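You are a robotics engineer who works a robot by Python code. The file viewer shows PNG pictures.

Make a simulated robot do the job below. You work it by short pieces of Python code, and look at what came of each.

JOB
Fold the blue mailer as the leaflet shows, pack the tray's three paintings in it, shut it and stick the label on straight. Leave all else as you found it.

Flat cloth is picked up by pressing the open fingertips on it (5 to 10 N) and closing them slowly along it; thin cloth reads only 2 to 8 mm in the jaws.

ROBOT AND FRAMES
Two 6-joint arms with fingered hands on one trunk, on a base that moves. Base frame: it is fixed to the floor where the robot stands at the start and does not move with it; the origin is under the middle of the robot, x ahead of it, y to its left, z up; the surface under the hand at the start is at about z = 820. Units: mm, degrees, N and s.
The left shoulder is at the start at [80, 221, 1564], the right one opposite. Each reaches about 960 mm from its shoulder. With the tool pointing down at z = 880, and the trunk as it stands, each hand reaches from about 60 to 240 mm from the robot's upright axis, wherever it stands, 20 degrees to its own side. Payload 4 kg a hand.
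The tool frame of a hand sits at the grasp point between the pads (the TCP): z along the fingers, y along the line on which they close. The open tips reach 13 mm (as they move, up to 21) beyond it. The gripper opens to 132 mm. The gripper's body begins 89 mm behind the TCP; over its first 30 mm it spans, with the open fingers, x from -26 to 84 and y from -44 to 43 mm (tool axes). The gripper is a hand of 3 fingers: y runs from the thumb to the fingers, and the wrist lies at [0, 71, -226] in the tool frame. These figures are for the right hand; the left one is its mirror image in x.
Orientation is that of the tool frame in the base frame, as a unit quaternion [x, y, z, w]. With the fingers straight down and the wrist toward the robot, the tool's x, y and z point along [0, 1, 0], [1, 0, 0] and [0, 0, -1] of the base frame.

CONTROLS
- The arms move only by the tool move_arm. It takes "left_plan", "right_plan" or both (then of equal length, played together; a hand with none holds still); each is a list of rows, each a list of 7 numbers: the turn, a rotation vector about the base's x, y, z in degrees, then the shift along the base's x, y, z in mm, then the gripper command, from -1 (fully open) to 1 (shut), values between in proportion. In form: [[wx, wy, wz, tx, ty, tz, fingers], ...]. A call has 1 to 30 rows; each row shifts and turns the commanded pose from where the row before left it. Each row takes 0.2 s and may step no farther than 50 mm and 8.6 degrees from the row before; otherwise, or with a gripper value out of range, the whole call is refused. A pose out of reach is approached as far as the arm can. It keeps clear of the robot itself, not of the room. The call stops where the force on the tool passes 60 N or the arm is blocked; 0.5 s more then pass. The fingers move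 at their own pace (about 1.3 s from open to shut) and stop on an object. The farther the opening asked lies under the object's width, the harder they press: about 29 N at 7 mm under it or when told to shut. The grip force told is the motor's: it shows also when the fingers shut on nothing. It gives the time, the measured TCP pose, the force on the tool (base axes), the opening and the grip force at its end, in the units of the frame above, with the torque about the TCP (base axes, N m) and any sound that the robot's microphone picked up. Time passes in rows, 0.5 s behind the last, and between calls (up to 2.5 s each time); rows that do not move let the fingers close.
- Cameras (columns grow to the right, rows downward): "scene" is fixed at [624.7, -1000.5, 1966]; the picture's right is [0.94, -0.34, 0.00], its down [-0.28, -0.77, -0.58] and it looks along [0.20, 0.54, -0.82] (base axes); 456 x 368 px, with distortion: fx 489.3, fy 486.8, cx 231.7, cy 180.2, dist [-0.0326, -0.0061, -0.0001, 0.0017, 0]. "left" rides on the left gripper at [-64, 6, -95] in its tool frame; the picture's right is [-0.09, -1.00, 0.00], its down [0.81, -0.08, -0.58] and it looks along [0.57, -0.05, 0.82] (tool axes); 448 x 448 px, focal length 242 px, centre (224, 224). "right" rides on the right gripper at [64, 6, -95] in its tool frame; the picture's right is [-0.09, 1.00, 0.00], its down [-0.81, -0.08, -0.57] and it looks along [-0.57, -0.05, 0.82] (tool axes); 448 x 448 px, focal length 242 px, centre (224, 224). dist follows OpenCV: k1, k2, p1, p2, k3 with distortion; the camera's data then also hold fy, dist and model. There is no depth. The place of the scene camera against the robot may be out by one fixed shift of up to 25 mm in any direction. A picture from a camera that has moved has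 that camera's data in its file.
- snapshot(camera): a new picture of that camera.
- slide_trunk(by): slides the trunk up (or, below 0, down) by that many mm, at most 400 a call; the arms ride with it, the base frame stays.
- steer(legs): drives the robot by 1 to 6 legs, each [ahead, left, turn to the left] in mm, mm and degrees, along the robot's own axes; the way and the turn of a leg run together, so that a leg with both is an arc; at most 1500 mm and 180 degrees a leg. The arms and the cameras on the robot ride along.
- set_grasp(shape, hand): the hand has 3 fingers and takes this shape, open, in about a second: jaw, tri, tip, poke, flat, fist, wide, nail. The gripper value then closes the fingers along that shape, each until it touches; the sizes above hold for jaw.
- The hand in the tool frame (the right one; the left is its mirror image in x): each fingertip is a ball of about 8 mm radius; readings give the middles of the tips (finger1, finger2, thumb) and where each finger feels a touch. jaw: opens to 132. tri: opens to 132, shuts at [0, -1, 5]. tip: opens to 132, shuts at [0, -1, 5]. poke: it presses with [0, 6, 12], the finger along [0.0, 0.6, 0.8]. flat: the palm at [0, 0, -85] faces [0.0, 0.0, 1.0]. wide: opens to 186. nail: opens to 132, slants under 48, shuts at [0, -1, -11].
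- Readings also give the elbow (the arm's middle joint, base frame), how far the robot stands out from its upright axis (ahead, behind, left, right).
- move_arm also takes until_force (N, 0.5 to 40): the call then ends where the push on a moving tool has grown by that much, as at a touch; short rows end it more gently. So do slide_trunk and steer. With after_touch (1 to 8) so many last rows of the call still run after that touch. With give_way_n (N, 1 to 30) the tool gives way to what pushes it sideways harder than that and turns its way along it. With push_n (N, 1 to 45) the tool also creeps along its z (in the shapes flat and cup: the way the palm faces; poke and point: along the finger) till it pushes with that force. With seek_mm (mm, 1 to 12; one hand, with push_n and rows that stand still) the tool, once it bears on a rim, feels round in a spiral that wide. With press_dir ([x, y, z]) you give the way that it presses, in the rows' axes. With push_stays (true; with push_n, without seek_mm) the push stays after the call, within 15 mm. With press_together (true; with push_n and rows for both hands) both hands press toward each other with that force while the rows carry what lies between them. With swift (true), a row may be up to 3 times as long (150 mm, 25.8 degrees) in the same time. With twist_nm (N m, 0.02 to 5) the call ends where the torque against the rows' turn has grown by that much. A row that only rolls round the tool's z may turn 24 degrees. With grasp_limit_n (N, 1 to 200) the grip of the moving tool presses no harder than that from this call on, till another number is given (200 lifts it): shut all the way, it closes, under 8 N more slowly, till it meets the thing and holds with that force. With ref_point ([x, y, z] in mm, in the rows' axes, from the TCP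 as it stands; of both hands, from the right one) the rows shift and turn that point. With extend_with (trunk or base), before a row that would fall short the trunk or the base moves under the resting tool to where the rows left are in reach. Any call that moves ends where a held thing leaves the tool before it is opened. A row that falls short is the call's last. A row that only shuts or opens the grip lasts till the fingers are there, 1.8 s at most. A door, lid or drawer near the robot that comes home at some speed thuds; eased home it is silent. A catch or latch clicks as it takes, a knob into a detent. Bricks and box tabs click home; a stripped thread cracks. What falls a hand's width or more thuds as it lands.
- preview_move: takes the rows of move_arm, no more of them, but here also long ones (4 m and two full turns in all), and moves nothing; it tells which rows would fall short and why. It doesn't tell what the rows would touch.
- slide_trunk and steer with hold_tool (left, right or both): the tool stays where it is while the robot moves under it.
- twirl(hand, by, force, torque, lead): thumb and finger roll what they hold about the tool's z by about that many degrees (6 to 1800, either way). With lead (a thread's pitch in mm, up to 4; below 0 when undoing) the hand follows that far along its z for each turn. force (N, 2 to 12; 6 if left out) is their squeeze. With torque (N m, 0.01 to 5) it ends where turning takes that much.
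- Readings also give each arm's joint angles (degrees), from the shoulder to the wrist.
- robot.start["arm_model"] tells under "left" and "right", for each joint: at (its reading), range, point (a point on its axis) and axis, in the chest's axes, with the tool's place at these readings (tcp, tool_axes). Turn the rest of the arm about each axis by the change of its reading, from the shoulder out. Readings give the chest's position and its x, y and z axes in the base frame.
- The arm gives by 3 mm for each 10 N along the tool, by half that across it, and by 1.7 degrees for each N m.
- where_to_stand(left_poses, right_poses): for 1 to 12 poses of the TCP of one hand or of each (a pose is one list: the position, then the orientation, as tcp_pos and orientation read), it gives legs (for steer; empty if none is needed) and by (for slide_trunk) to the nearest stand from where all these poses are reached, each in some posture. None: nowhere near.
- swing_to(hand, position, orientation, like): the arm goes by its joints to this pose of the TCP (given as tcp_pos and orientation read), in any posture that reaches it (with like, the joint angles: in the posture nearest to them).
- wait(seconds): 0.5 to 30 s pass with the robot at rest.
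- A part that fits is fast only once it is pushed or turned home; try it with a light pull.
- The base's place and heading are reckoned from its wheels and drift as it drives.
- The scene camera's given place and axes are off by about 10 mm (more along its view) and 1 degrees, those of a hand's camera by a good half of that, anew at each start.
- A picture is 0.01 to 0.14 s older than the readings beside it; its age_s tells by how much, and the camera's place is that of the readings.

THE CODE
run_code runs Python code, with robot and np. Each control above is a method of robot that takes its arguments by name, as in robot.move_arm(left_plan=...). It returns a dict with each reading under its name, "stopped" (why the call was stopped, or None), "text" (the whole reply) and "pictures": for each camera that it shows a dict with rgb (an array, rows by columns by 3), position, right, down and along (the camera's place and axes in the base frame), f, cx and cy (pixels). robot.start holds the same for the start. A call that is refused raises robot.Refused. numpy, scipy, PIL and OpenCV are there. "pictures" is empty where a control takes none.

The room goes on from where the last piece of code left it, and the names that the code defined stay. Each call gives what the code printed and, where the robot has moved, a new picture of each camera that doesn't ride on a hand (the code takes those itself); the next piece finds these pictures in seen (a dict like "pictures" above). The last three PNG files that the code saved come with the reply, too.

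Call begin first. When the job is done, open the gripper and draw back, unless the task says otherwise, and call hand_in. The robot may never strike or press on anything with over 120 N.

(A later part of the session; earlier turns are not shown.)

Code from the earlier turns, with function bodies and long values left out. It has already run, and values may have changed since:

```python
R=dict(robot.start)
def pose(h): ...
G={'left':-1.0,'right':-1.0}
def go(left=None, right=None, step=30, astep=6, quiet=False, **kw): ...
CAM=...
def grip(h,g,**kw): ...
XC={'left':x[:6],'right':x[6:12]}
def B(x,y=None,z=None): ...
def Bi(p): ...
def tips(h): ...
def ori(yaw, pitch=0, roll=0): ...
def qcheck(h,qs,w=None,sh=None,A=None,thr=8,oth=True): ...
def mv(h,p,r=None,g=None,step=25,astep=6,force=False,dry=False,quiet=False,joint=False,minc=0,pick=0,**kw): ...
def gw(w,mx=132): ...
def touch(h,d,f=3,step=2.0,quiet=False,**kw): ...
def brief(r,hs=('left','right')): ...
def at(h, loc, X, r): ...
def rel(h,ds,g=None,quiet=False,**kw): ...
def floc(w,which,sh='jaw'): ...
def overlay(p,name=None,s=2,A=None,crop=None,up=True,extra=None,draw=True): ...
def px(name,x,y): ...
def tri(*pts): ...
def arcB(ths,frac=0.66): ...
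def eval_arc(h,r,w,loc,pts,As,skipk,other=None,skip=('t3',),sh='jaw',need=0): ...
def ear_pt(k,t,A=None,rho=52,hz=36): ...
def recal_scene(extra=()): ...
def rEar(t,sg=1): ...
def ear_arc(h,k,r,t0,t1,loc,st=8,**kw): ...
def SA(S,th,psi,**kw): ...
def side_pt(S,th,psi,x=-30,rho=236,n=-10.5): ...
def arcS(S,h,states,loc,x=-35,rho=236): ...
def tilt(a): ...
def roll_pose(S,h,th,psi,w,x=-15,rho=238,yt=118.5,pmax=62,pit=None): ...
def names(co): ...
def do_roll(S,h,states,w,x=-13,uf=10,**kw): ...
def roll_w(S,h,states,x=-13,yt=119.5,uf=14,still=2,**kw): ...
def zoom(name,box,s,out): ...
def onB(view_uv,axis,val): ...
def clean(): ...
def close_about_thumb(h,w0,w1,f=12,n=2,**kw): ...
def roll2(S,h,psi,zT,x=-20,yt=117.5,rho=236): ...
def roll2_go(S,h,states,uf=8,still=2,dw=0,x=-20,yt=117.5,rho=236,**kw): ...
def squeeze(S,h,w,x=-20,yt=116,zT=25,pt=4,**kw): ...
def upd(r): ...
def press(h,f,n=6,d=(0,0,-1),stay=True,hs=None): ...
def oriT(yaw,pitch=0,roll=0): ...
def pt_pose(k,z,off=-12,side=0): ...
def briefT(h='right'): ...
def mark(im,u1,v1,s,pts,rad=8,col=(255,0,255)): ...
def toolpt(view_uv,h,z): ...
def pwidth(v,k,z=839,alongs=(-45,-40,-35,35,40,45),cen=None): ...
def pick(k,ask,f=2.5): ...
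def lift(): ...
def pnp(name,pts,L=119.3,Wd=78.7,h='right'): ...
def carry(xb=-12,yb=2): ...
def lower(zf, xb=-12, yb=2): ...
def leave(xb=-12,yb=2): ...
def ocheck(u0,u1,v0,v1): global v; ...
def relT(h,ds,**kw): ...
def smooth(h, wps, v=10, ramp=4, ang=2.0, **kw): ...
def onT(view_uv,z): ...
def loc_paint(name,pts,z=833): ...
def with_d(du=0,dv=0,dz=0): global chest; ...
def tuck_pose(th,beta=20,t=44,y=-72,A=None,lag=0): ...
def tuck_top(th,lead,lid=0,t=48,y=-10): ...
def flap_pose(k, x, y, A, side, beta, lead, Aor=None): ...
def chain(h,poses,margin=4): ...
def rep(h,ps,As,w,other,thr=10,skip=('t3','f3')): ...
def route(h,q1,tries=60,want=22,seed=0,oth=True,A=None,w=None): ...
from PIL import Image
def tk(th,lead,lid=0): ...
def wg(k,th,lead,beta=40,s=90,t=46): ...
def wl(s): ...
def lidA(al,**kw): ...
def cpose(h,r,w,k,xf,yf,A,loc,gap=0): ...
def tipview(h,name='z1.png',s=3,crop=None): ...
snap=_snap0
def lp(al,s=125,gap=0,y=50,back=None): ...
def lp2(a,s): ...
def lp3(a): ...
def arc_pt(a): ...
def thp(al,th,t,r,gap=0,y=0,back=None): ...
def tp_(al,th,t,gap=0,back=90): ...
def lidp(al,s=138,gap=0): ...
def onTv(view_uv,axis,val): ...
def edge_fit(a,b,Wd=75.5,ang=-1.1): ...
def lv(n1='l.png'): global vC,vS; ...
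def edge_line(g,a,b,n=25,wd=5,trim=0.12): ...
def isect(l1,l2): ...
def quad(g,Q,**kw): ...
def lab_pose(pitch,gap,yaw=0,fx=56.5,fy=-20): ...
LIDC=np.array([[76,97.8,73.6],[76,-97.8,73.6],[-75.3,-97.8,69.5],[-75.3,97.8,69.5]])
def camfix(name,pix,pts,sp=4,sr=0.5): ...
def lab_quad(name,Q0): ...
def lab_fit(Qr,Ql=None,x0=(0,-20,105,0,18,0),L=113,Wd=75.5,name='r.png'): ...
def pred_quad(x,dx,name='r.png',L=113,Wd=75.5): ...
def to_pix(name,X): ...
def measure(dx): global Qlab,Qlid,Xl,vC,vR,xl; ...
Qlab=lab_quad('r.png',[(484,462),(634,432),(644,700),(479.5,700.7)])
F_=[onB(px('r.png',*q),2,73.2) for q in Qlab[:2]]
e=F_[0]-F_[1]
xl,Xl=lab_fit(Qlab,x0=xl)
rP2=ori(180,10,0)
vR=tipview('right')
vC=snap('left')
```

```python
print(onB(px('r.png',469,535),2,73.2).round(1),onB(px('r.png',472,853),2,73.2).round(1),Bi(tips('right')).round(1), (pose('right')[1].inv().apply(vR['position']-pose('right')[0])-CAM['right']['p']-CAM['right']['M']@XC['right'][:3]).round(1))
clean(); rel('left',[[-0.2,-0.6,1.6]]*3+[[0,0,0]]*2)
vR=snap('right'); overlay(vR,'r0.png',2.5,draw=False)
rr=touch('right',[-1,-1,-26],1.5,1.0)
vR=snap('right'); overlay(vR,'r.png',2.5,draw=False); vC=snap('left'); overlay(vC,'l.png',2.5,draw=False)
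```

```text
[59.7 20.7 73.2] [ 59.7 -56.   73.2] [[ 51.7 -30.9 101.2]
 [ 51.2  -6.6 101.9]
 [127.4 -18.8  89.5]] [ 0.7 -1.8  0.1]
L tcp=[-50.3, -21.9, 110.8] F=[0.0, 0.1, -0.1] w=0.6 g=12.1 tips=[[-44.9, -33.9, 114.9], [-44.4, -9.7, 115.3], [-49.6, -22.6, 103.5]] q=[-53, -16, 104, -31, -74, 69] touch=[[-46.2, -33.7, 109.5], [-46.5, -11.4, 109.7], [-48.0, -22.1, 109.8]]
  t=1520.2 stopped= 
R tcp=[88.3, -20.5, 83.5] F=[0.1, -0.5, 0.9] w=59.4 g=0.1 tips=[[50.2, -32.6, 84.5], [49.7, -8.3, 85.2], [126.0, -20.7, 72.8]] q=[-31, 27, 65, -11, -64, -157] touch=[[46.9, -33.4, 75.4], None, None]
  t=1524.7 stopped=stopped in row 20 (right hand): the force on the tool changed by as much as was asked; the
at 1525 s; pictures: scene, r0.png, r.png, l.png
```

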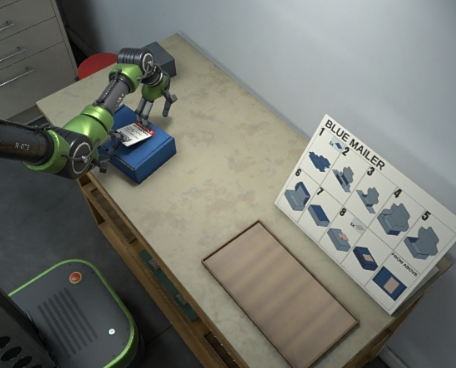

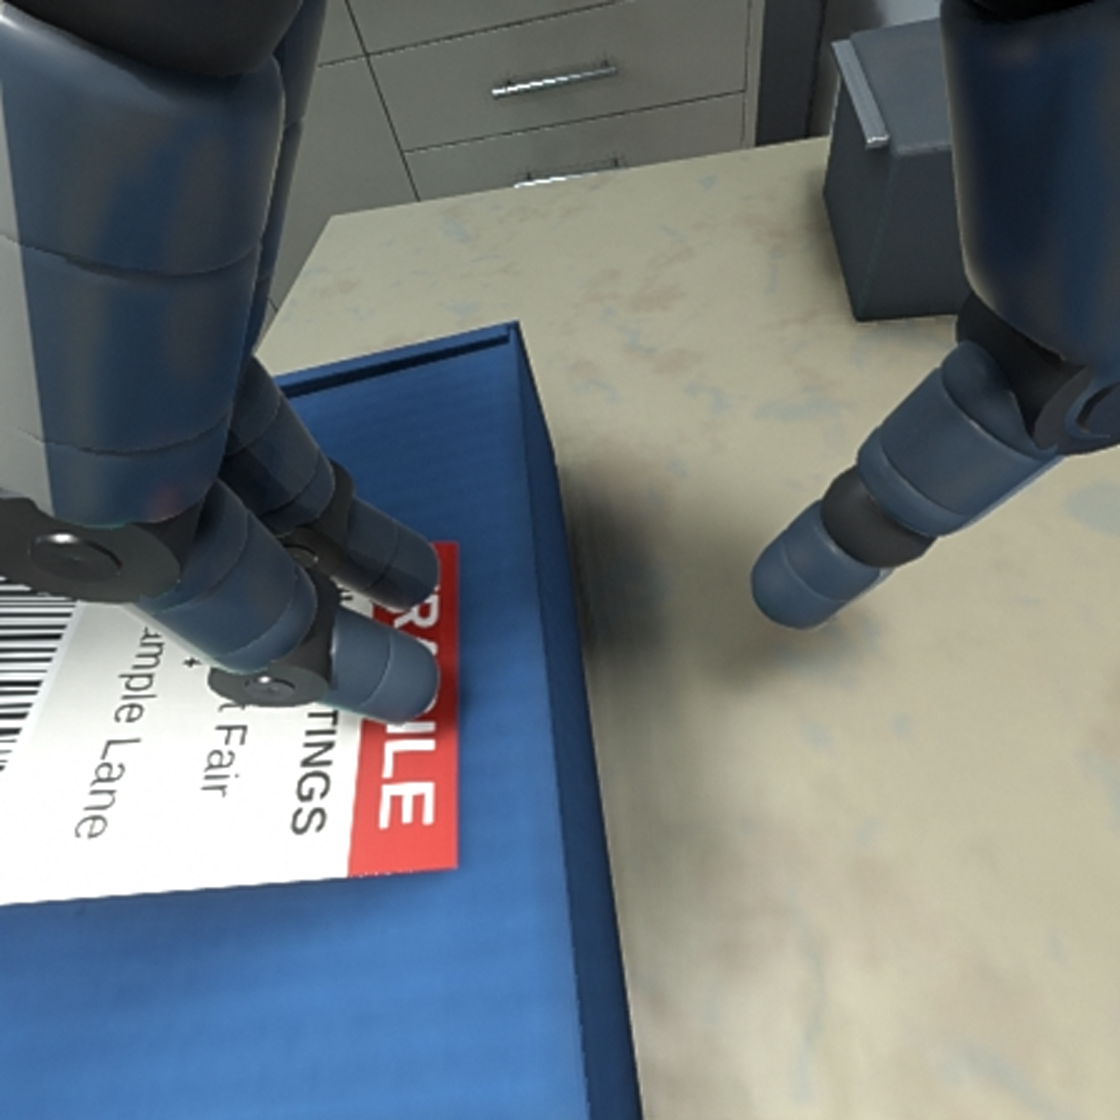

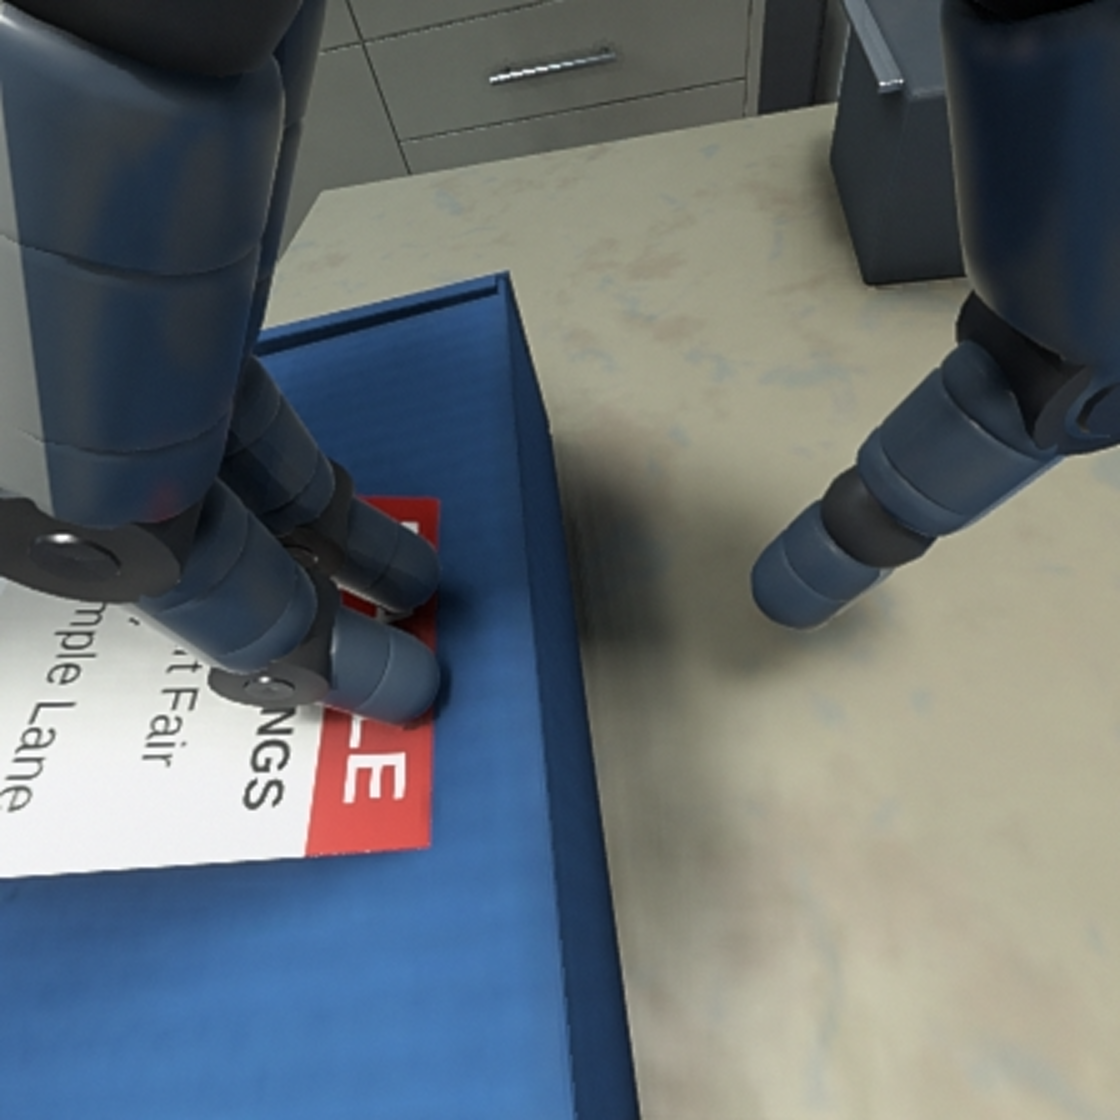

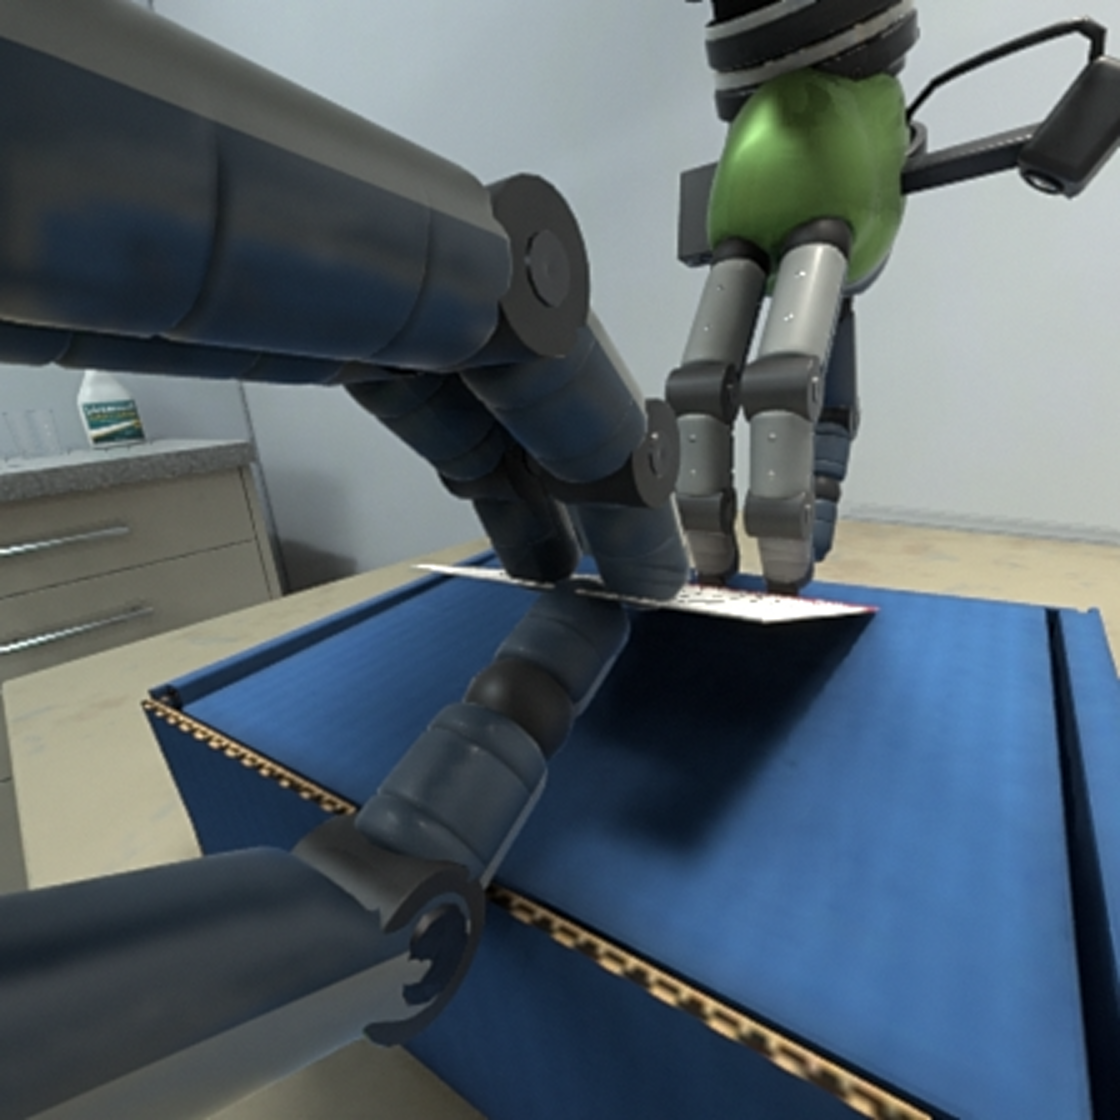

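```python
rr=press('right',3,5)
vR=snap('right'); overlay(vR,'r.png',2.5,draw=False); vC=snap('left'); overlay(vC,'l.png',2.5,draw=False)
def far_check():
    im=np.asarray(Image.open('r.png').convert('RGB')).astype(float)
    p1=edge_line(im[...,0],(440,500),(439,535),n=8,wd=8)[2]; p2=edge_line(im[...,0],(434,735),(431,845),n=16,wd=8)[2]
    P_=np.array([onB(px('r.png',*q),2,73.2) for q in np.vstack([p1,p2])]); k=np.polyfit(P_[:,1],P_[:,0],1)
    h=edge_line(im[...,2],(535,640),(570,1100),n=30,wd=8)[2]; H2=np.array([onB(px('r.png',*q),2,73.6) for q in h]); k2=np.polyfit(H2[:,1],H2[:,0],1)
    print('far edge x',np.polyval(k,-20).round(1),'skew',np.degrees(-k[0]).round(2),'| hinge x',np.polyval(k2,-20).round(1),'skew',np.degrees(-k2[0]).round(2))
far_check()
```

```text
R tcp=[89.8, -21.1, 83.1] F=[0.1, 0.3, 1.9] w=59.5 g=0.0 tips=[[51.7, -33.2, 84.3], [51.2, -8.9, 84.9], [127.4, -21.3, 72.3]] q=[-31, 27, 65, -11, -64, -157] touch=[[48.7, -33.1, 75.7], [48.6, -10.0, 76.4], None]
  t=1526.0 stopped= {'right_still pressing with': 3}
far edge x 58.1 skew -0.11 | hinge x 78.3 skew 0.33
at 1526 s; pictures: scene, r.png, l.png
```

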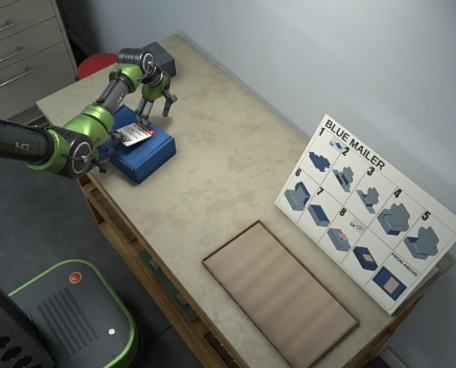

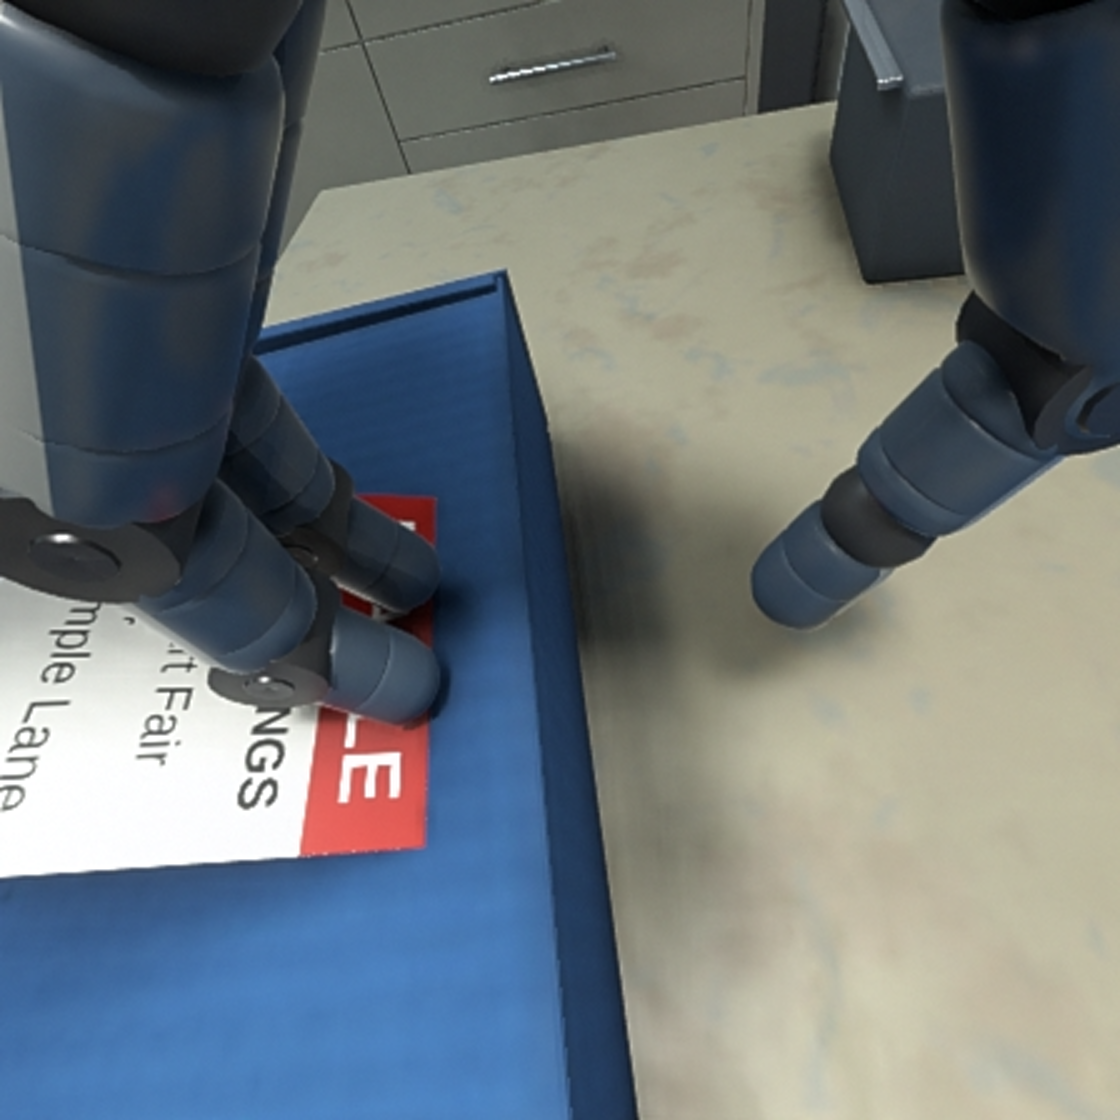

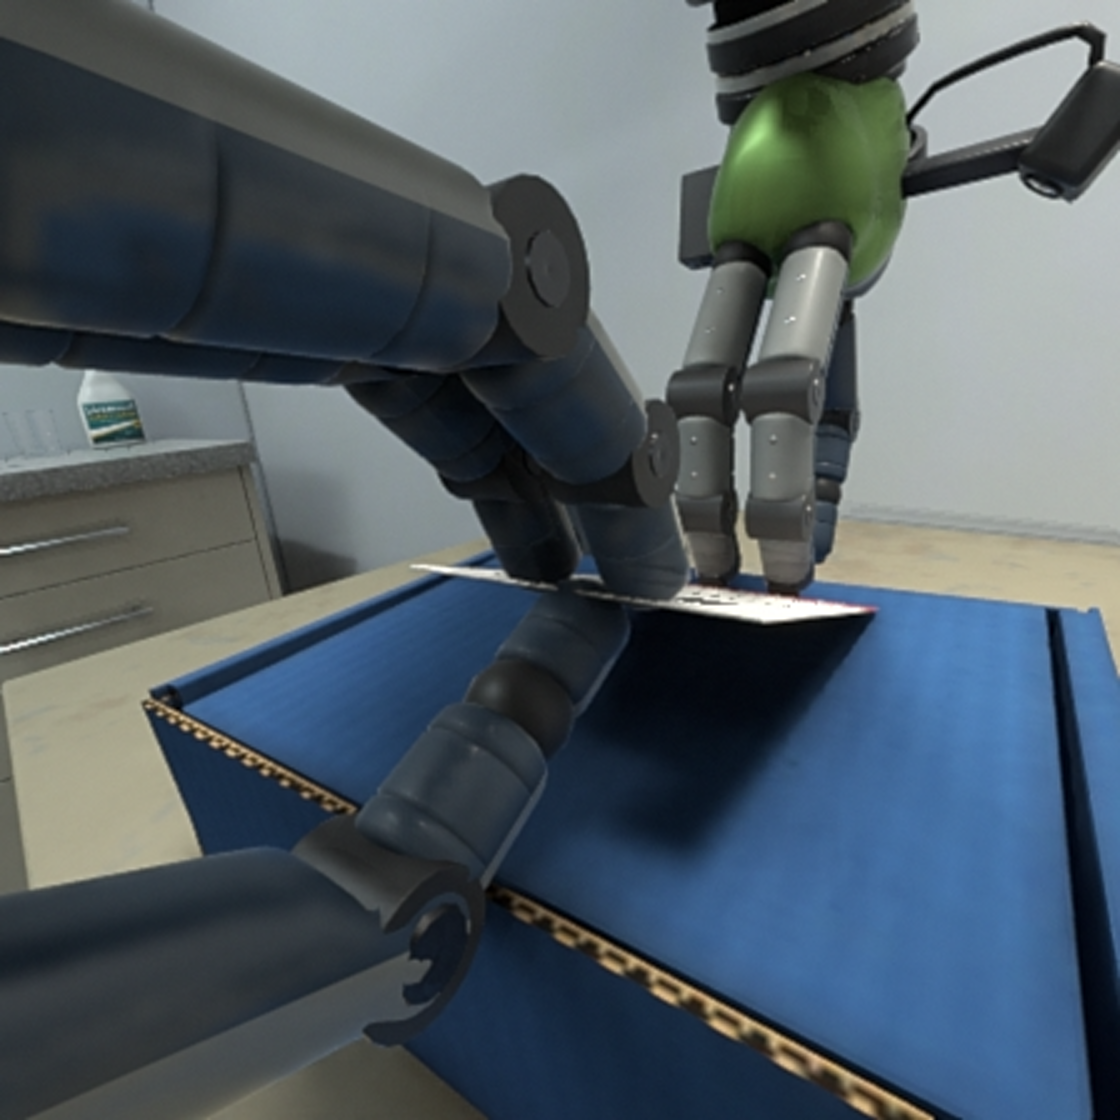

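```python
clean(); rr=grip('left',gw(12)); brief(rr)
vC=snap('left'); overlay(vC,'l2.png',2.5,draw=False)
clean(); rr=rel('left',[[-1.2,0,0]]*12+[[0,0,0]]); brief(rr,['right'])
vR=snap('right'); overlay(vR,'r.png',2.5,draw=False); vC=snap('left'); overlay(vC,'l.png',2.5,draw=False)
```

```text
L tcp=[-50.3, -21.9, 110.9] F=[-0.5, -0.0, 0.2] w=12.4 g=0.2 tips=[[-41.3, -33.8, 122.2], [-42.3, -10.1, 122.9], [-50.3, -21.2, 95.2]] q=[-53, -16, 104, -31, -74, 69]
R tcp=[89.7, -21.2, 82.8] F=[0.4, 0.2, 2.2] w=59.2 g=0.1 tips=[[51.5, -33.2, 84.0], [51.1, -8.9, 84.6], [127.3, -21.4, 72.0]] q=[-31, 27, 65, -11, -64, -157] touch=[[48.7, -33.3, 76.5], [48.5, -10.3, 76.5], None]
  t=1527.5 stopped= {'right_still pressing with': 3}
L tcp=[-63.8, -22.3, 111.3] F=[0.4, 0.2, -0.2] w=11.4 g=0.1 tips=[[-53.8, -34.0, 123.1], [-55.9, -10.4, 123.3], [-64.4, -22.3, 95.3]] q=[-55, -17, 105, -32, -75, 71]
  t=1530.3 stopped= {'right_still pressing with': 3}
R tcp=[89.8, -20.8, 82.6] F=[0.5, -0.9, 2.1] w=59.2 g=0.1 tips=[[51.6, -33.0, 83.8], [51.1, -8.7, 84.4], [127.3, -20.9, 71.8]] q=[-31, 27, 64, -11, -64, -157] touch=[[49.4, -31.8, 76.4], None, None]
  t=1530.3 stopped= {'right_still pressing with': 3}
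at 1530 s; pictures: scene, l2.png, r.png, l.png
```

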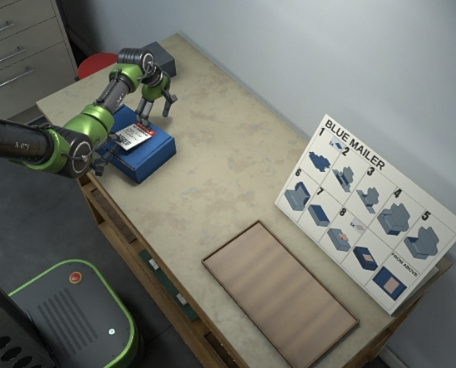

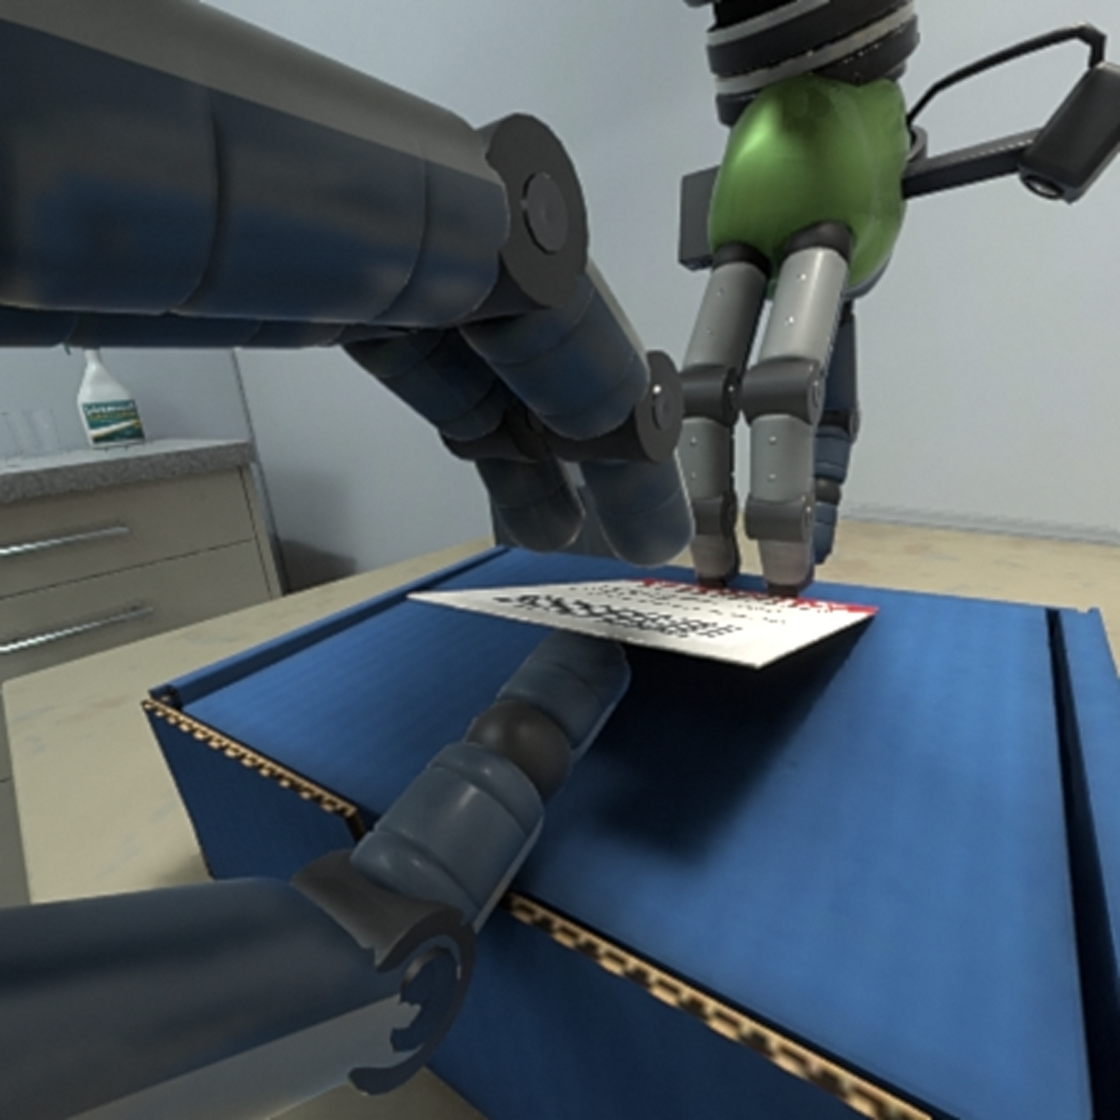

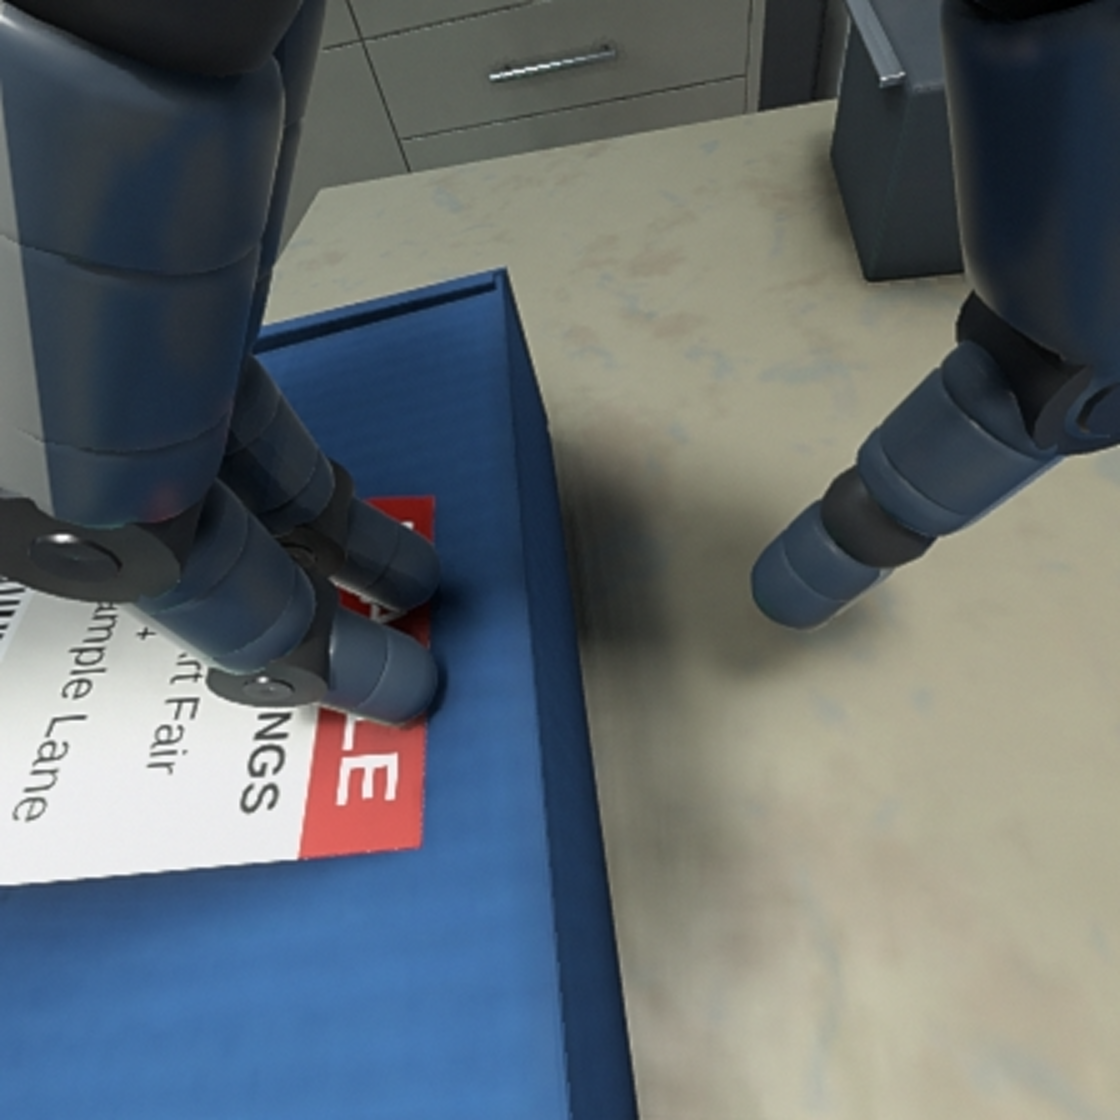

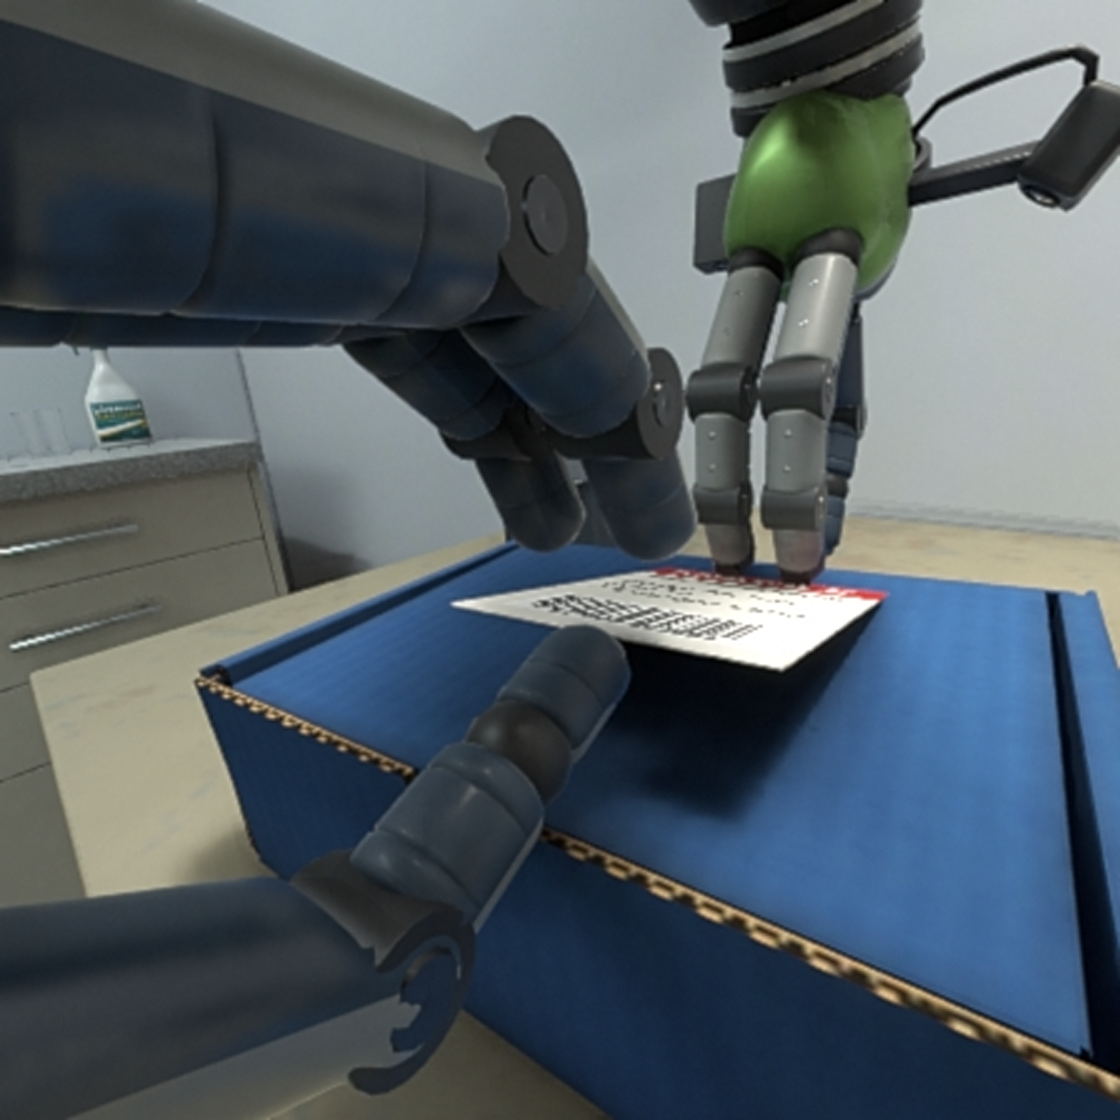

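```python
clean(); rr=rel('left',[[-0.8,0,-0.6]]*8+[[-1.2,0,0]]*6+[[0,0,0]]*2,until_force=3); brief(rr,['right'])
vR=snap('right'); overlay(vR,'r.png',2.5,draw=False); vC=snap('left'); overlay(vC,'l.png',2.5,draw=False)
```

```text
L tcp=[-77.7, -23.1, 106.1] F=[-0.1, -0.5, 0.3] w=11.4 g=0.0 tips=[[-67.7, -34.8, 117.9], [-69.7, -11.3, 118.1], [-78.0, -22.7, 90.3]] q=[-58, -18, 104, -32, -76, 74]
  t=1533.8 stopped= {'right_still pressing with': 3}
R tcp=[90.6, -21.1, 79.6] F=[0.8, -0.5, 3.3] w=59.1 g=0.1 tips=[[52.4, -33.4, 80.3], [52.3, -9.1, 80.6], [128.2, -21.2, 68.8]] q=[-31, 27, 64, -11, -64, -157] touch=[[50.2, -34.0, 71.1], [50.4, -11.2, 71.9], None]
  t=1533.8 stopped= {'right_still pressing with': 3}
at 1534 s; pictures: scene, r.png, l.png
```

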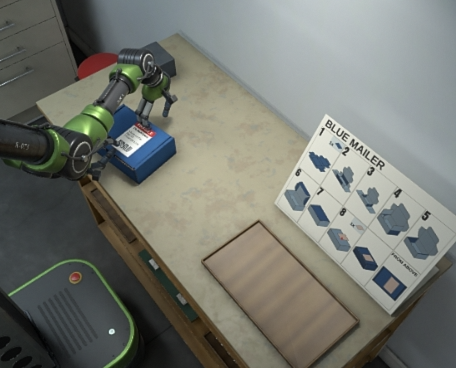

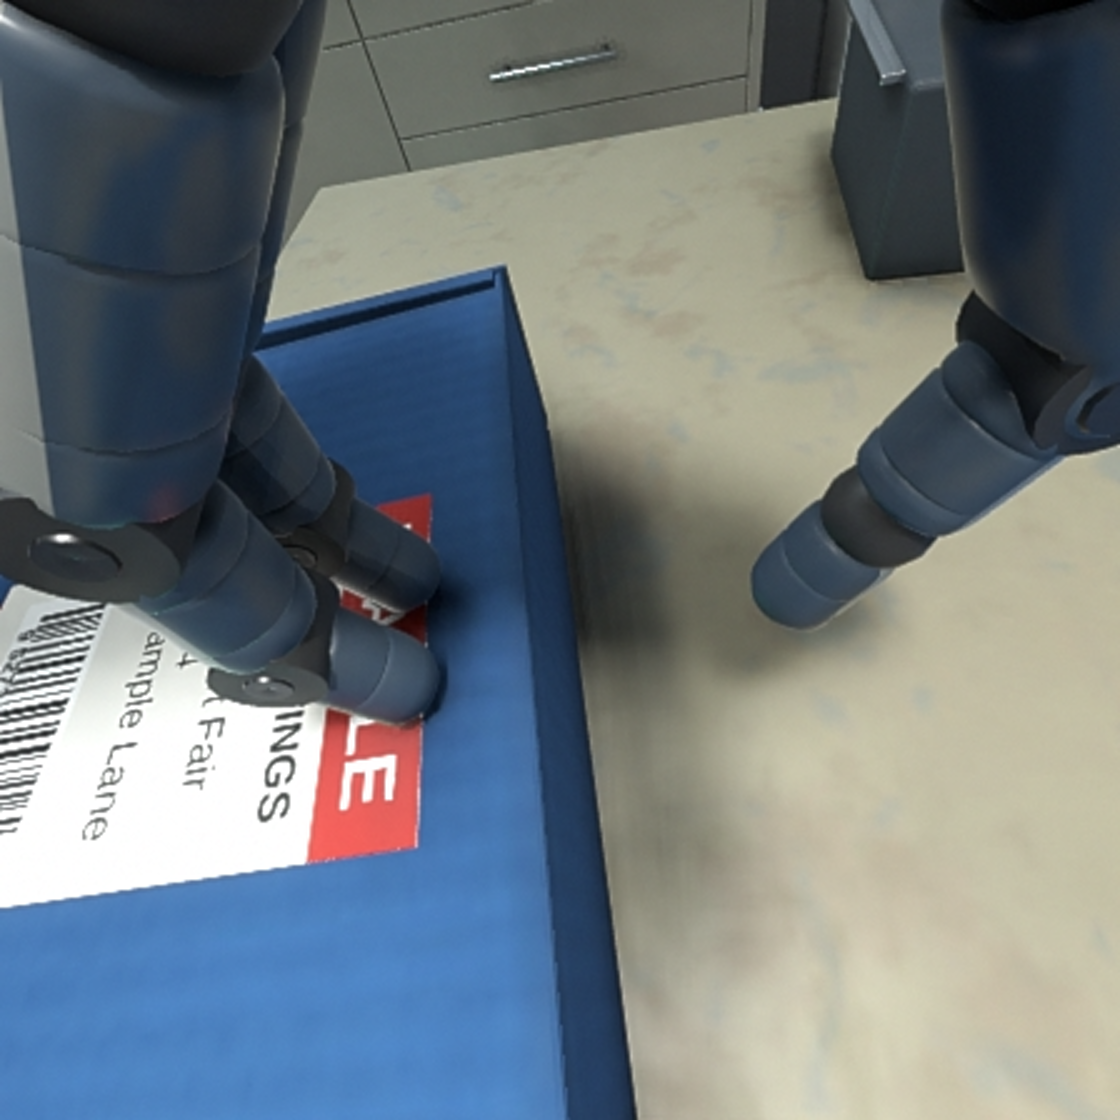

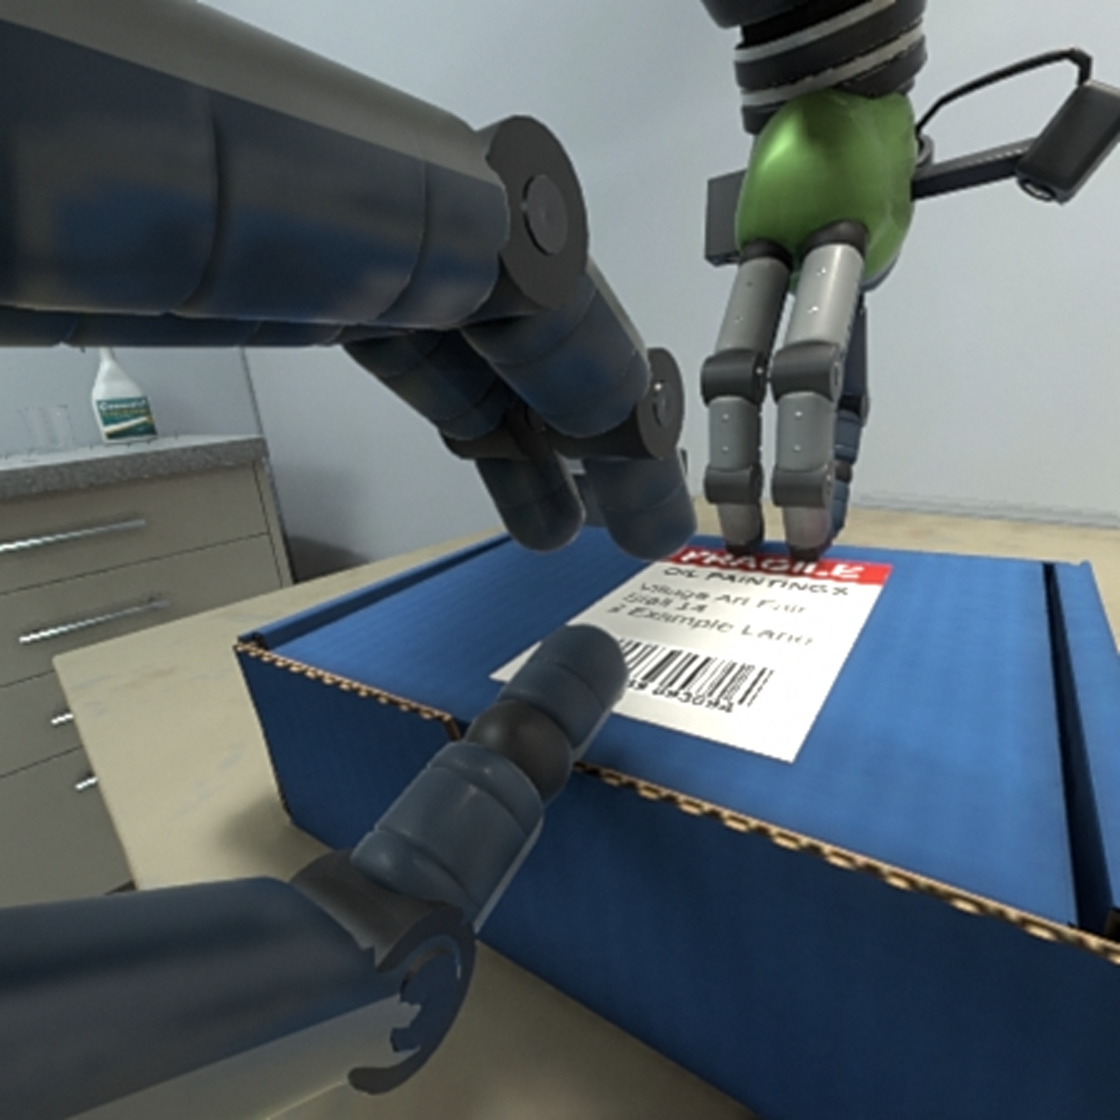

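```python
clean(); rel('left',[[-4,0,4]]*3+[[-6,8,8]]*4,quiet=True)
mv('left',B(-70,200,170),ori(-30,60),minc=10)
rel('right',[[0,0,2]]*4+[[0,0,10]]*5,quiet=True)
grip('right',-1)
rTop=ori(180,0,22); ax=rTop.apply(CAM['right']['M'][:,2]); pTop=B(0,-5,72)-ax*235-rTop.apply(CAM['right']['p'])
mv('right',B(60,-30,190),ori(180,5,10),minc=10,quiet=True); mv('right',pTop,rTop,minc=10)
def top_measure():
    global vR
    vR=snap('right'); overlay(vR,'r.png',2.5,draw=False)
    im=np.asarray(Image.open('r.png').convert('RGB')).astype(float); g=im[...,2]-im[...,0]
    Q=quad(g,to_pix('r.png',LIDC),wd=7); Q=quad(g,Q,wd=3); camfix('r.png',Q,LIDC)
    L0=np.array([[57,18,73.1],[57,-58,73.1],[-57,-58,70],[-57,18,70]])
    q=quad(im[...,0],to_pix('r.png',L0),wd=12); q=quad(im[...,0],q,wd=4)
    X=np.array([onB(px('r.png',*a),2,z) for a,z in zip(q,L0[:,2])]); Z=np.array([onB(px('r.png',*a),2,z) for a,z in zip(Q,LIDC[:,2])])
    for nm,Y in (('label',X),('lid',Z)):
        print(nm,Y[:,:2].round(1).tolist(),'centre',Y.mean(0)[:2].round(1),'skews',[round(float(np.degrees(np.arctan2(*(lambda d:(d[1],d[0]))(Y[i]-Y[j])))),2) for i,j in ((0,3),(1,2))],[round(float(np.degrees(np.arctan2(*(lambda d:(-d[0],d[1]))(Y[i]-Y[j])))),2) for i,j in ((0,1),(3,2))])
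top_measure()
```

```text
L tcp=[-81.6, 156.6, 164.5] F=[0.3, 0.3, -0.2] w=11.4 g=0.0 tips=[[-75.3, 141.0, 174.2], [-67.8, 163.4, 175.0], [-84.3, 158.3, 149.0]] q=[10, -40, 133, 9, -71, -24]
  t=1538.0 stopped= {'left hand out of reach, approached as far as the arm can': "row 7 (row 7: the arm would meet the robot's body; short by 21.0 mm and 4.0 degrees)", 'right_still pressing with': 3}
R tcp=[-7.4, -33.2, 187.2] F=[0.7, 0.3, -0.1] w=131.9 g=0.0 tips=[[-80.9, -46.9, 187.2], [-81.1, -24.1, 177.0], [67.5, -34.6, 183.2]] q=[-46, 14, 97, -38, -85, -159]
  t=1543.8 stopped= 
r.png camfix [ 0.16  1.51 -0.09  0.1  -0.03  0.07] res px [-0.3 -0.1 -0.   0.2  0.1 -0.   0.1 -0.1]
label [[56.7, 18.0], [56.0, -58.8], [-58.9, -57.9], [-58.5, 19.1]] centre [ -1.2 -19.9] skews [-0.57, -0.46] [-0.49, -0.31]
lid [[75.7, 97.9], [75.9, -98.0], [-75.2, -97.8], [-75.2, 98.0]] centre [0.3 0. ] skews [-0.02, -0.05] [0.06, -0.0]
at 1544 s; pictures: scene, r.png
```

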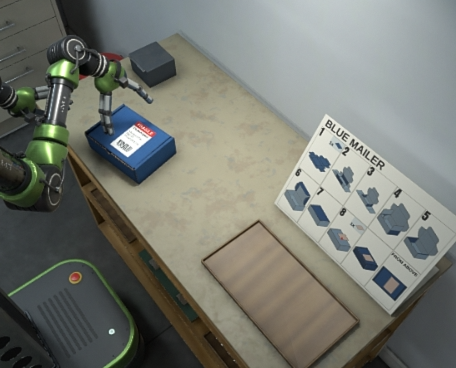

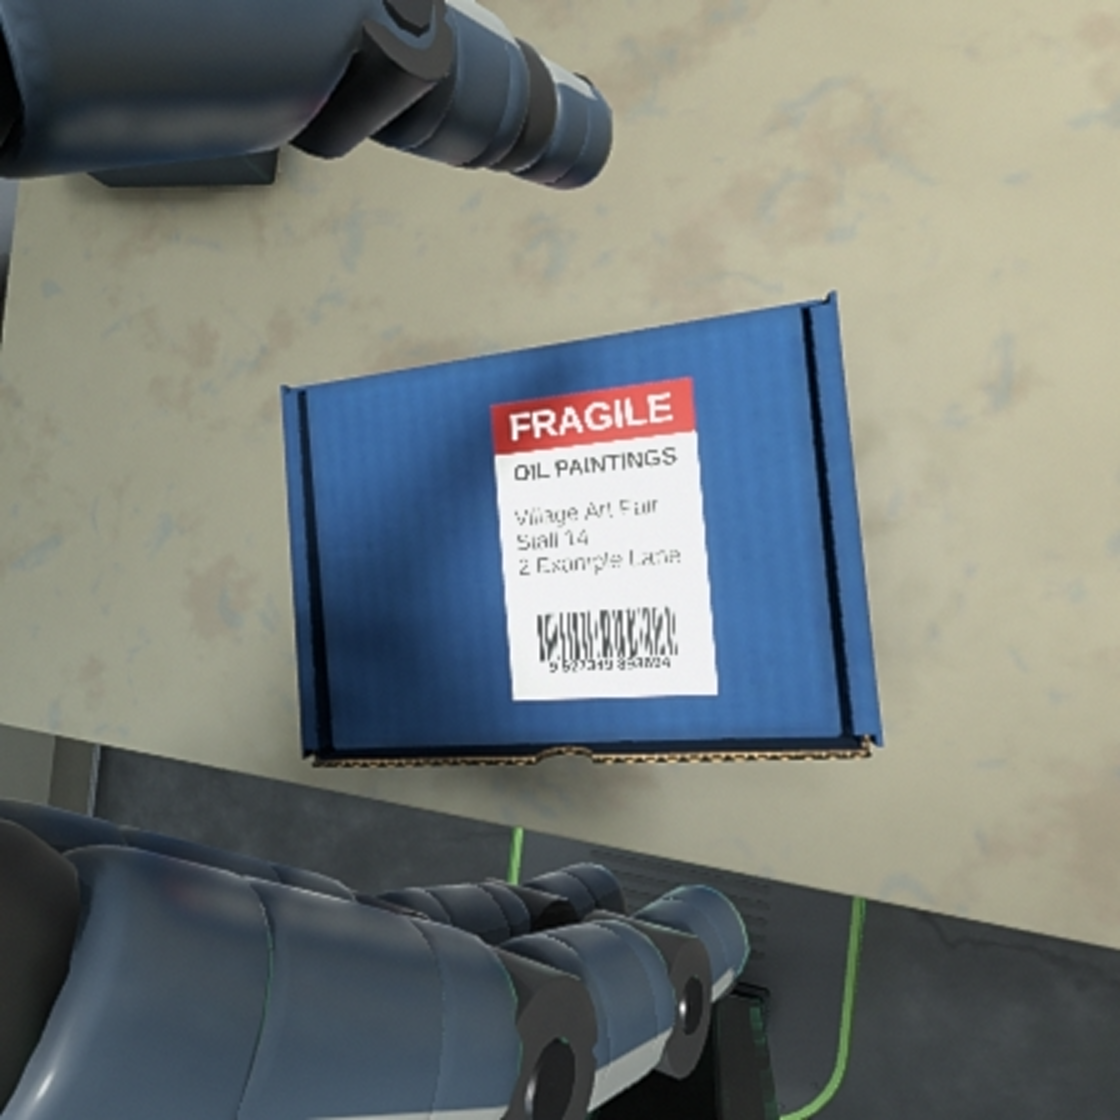

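```python
grip('left',-1)
mv('left',B(0,250,170),ori(-60,55),minc=10)
grip('right',gw(20))
rS=ori(180,0,0)
mv('right',B(0,-21,125),rS,minc=10)
def dab(x,y,f=9):
    go(right=(B(x,y,92),rS),step=10,quiet=True)
    clean(); rr=touch('right',[0,0,-13],2,1.6,quiet=True)
    rr=upd(robot.move_arm(right_plan=[[0,0,0,0,0,0,G['right']]]*9,push_n=f,press_dir=[0,0,-1]))
    p_,r_=pose('right'); tt=[None if t is None else Bi(p_+r_.apply(t)).round().astype(int).tolist() for t in rr.get('right_touch',[])]
    print(x,y,'F',np.round(rr.get('right_mean force',rr['right_force']),1),tt,rr['stopped'] or '',rr.get('heard',''))
    rel('right',[[0,0,3]]*4,quiet=True)
dab(-1,-20); dab(32,-20); dab(-34,-20)
vs=[snap('left'),snap('right')]; overlay(vs[0],'l.png',2,draw=False); overlay(vs[1],'r.png',2,draw=False)
```

```text
L tcp=[-81.4, 156.8, 164.3] F=[0.5, 0.9, 0.0] w=132.0 g=0.1 tips=[[-52.0, 129.5, 227.7], [-42.3, 151.9, 228.5], [-108.3, 169.3, 94.9]] q=[10, -40, 133, 9, -71, -24]
  t=1545.5 stopped= {'left hand out of reach, approached as far as the arm can': "row 1 (row 1: the arm would meet the robot's body; short by 18.0 mm and 5.0 degrees)"}
R tcp=[-0.8, -23.2, 125.2] F=[-0.3, -0.2, 0.2] w=20.9 g=0.1 tips=[[-18.8, -35.3, 120.0], [-18.0, -10.8, 120.3], [18.3, -23.0, 120.7]] q=[-37, 7, 98, -17, -69, -153]
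  t=1549.5 stopped= 
-1 -20 F [-0.6  0.4  7.7] [None, None, [20, -19, 72]]  
32 -20 F [ 0.2 -0.3  7.8] [None, None, [52, -20, 75]]  
-34 -20 F [ 1.  -1.1  8.1] [None, None, [-12, -21, 70]]
at 1569 s; pictures: scene, l.png, r.png
```

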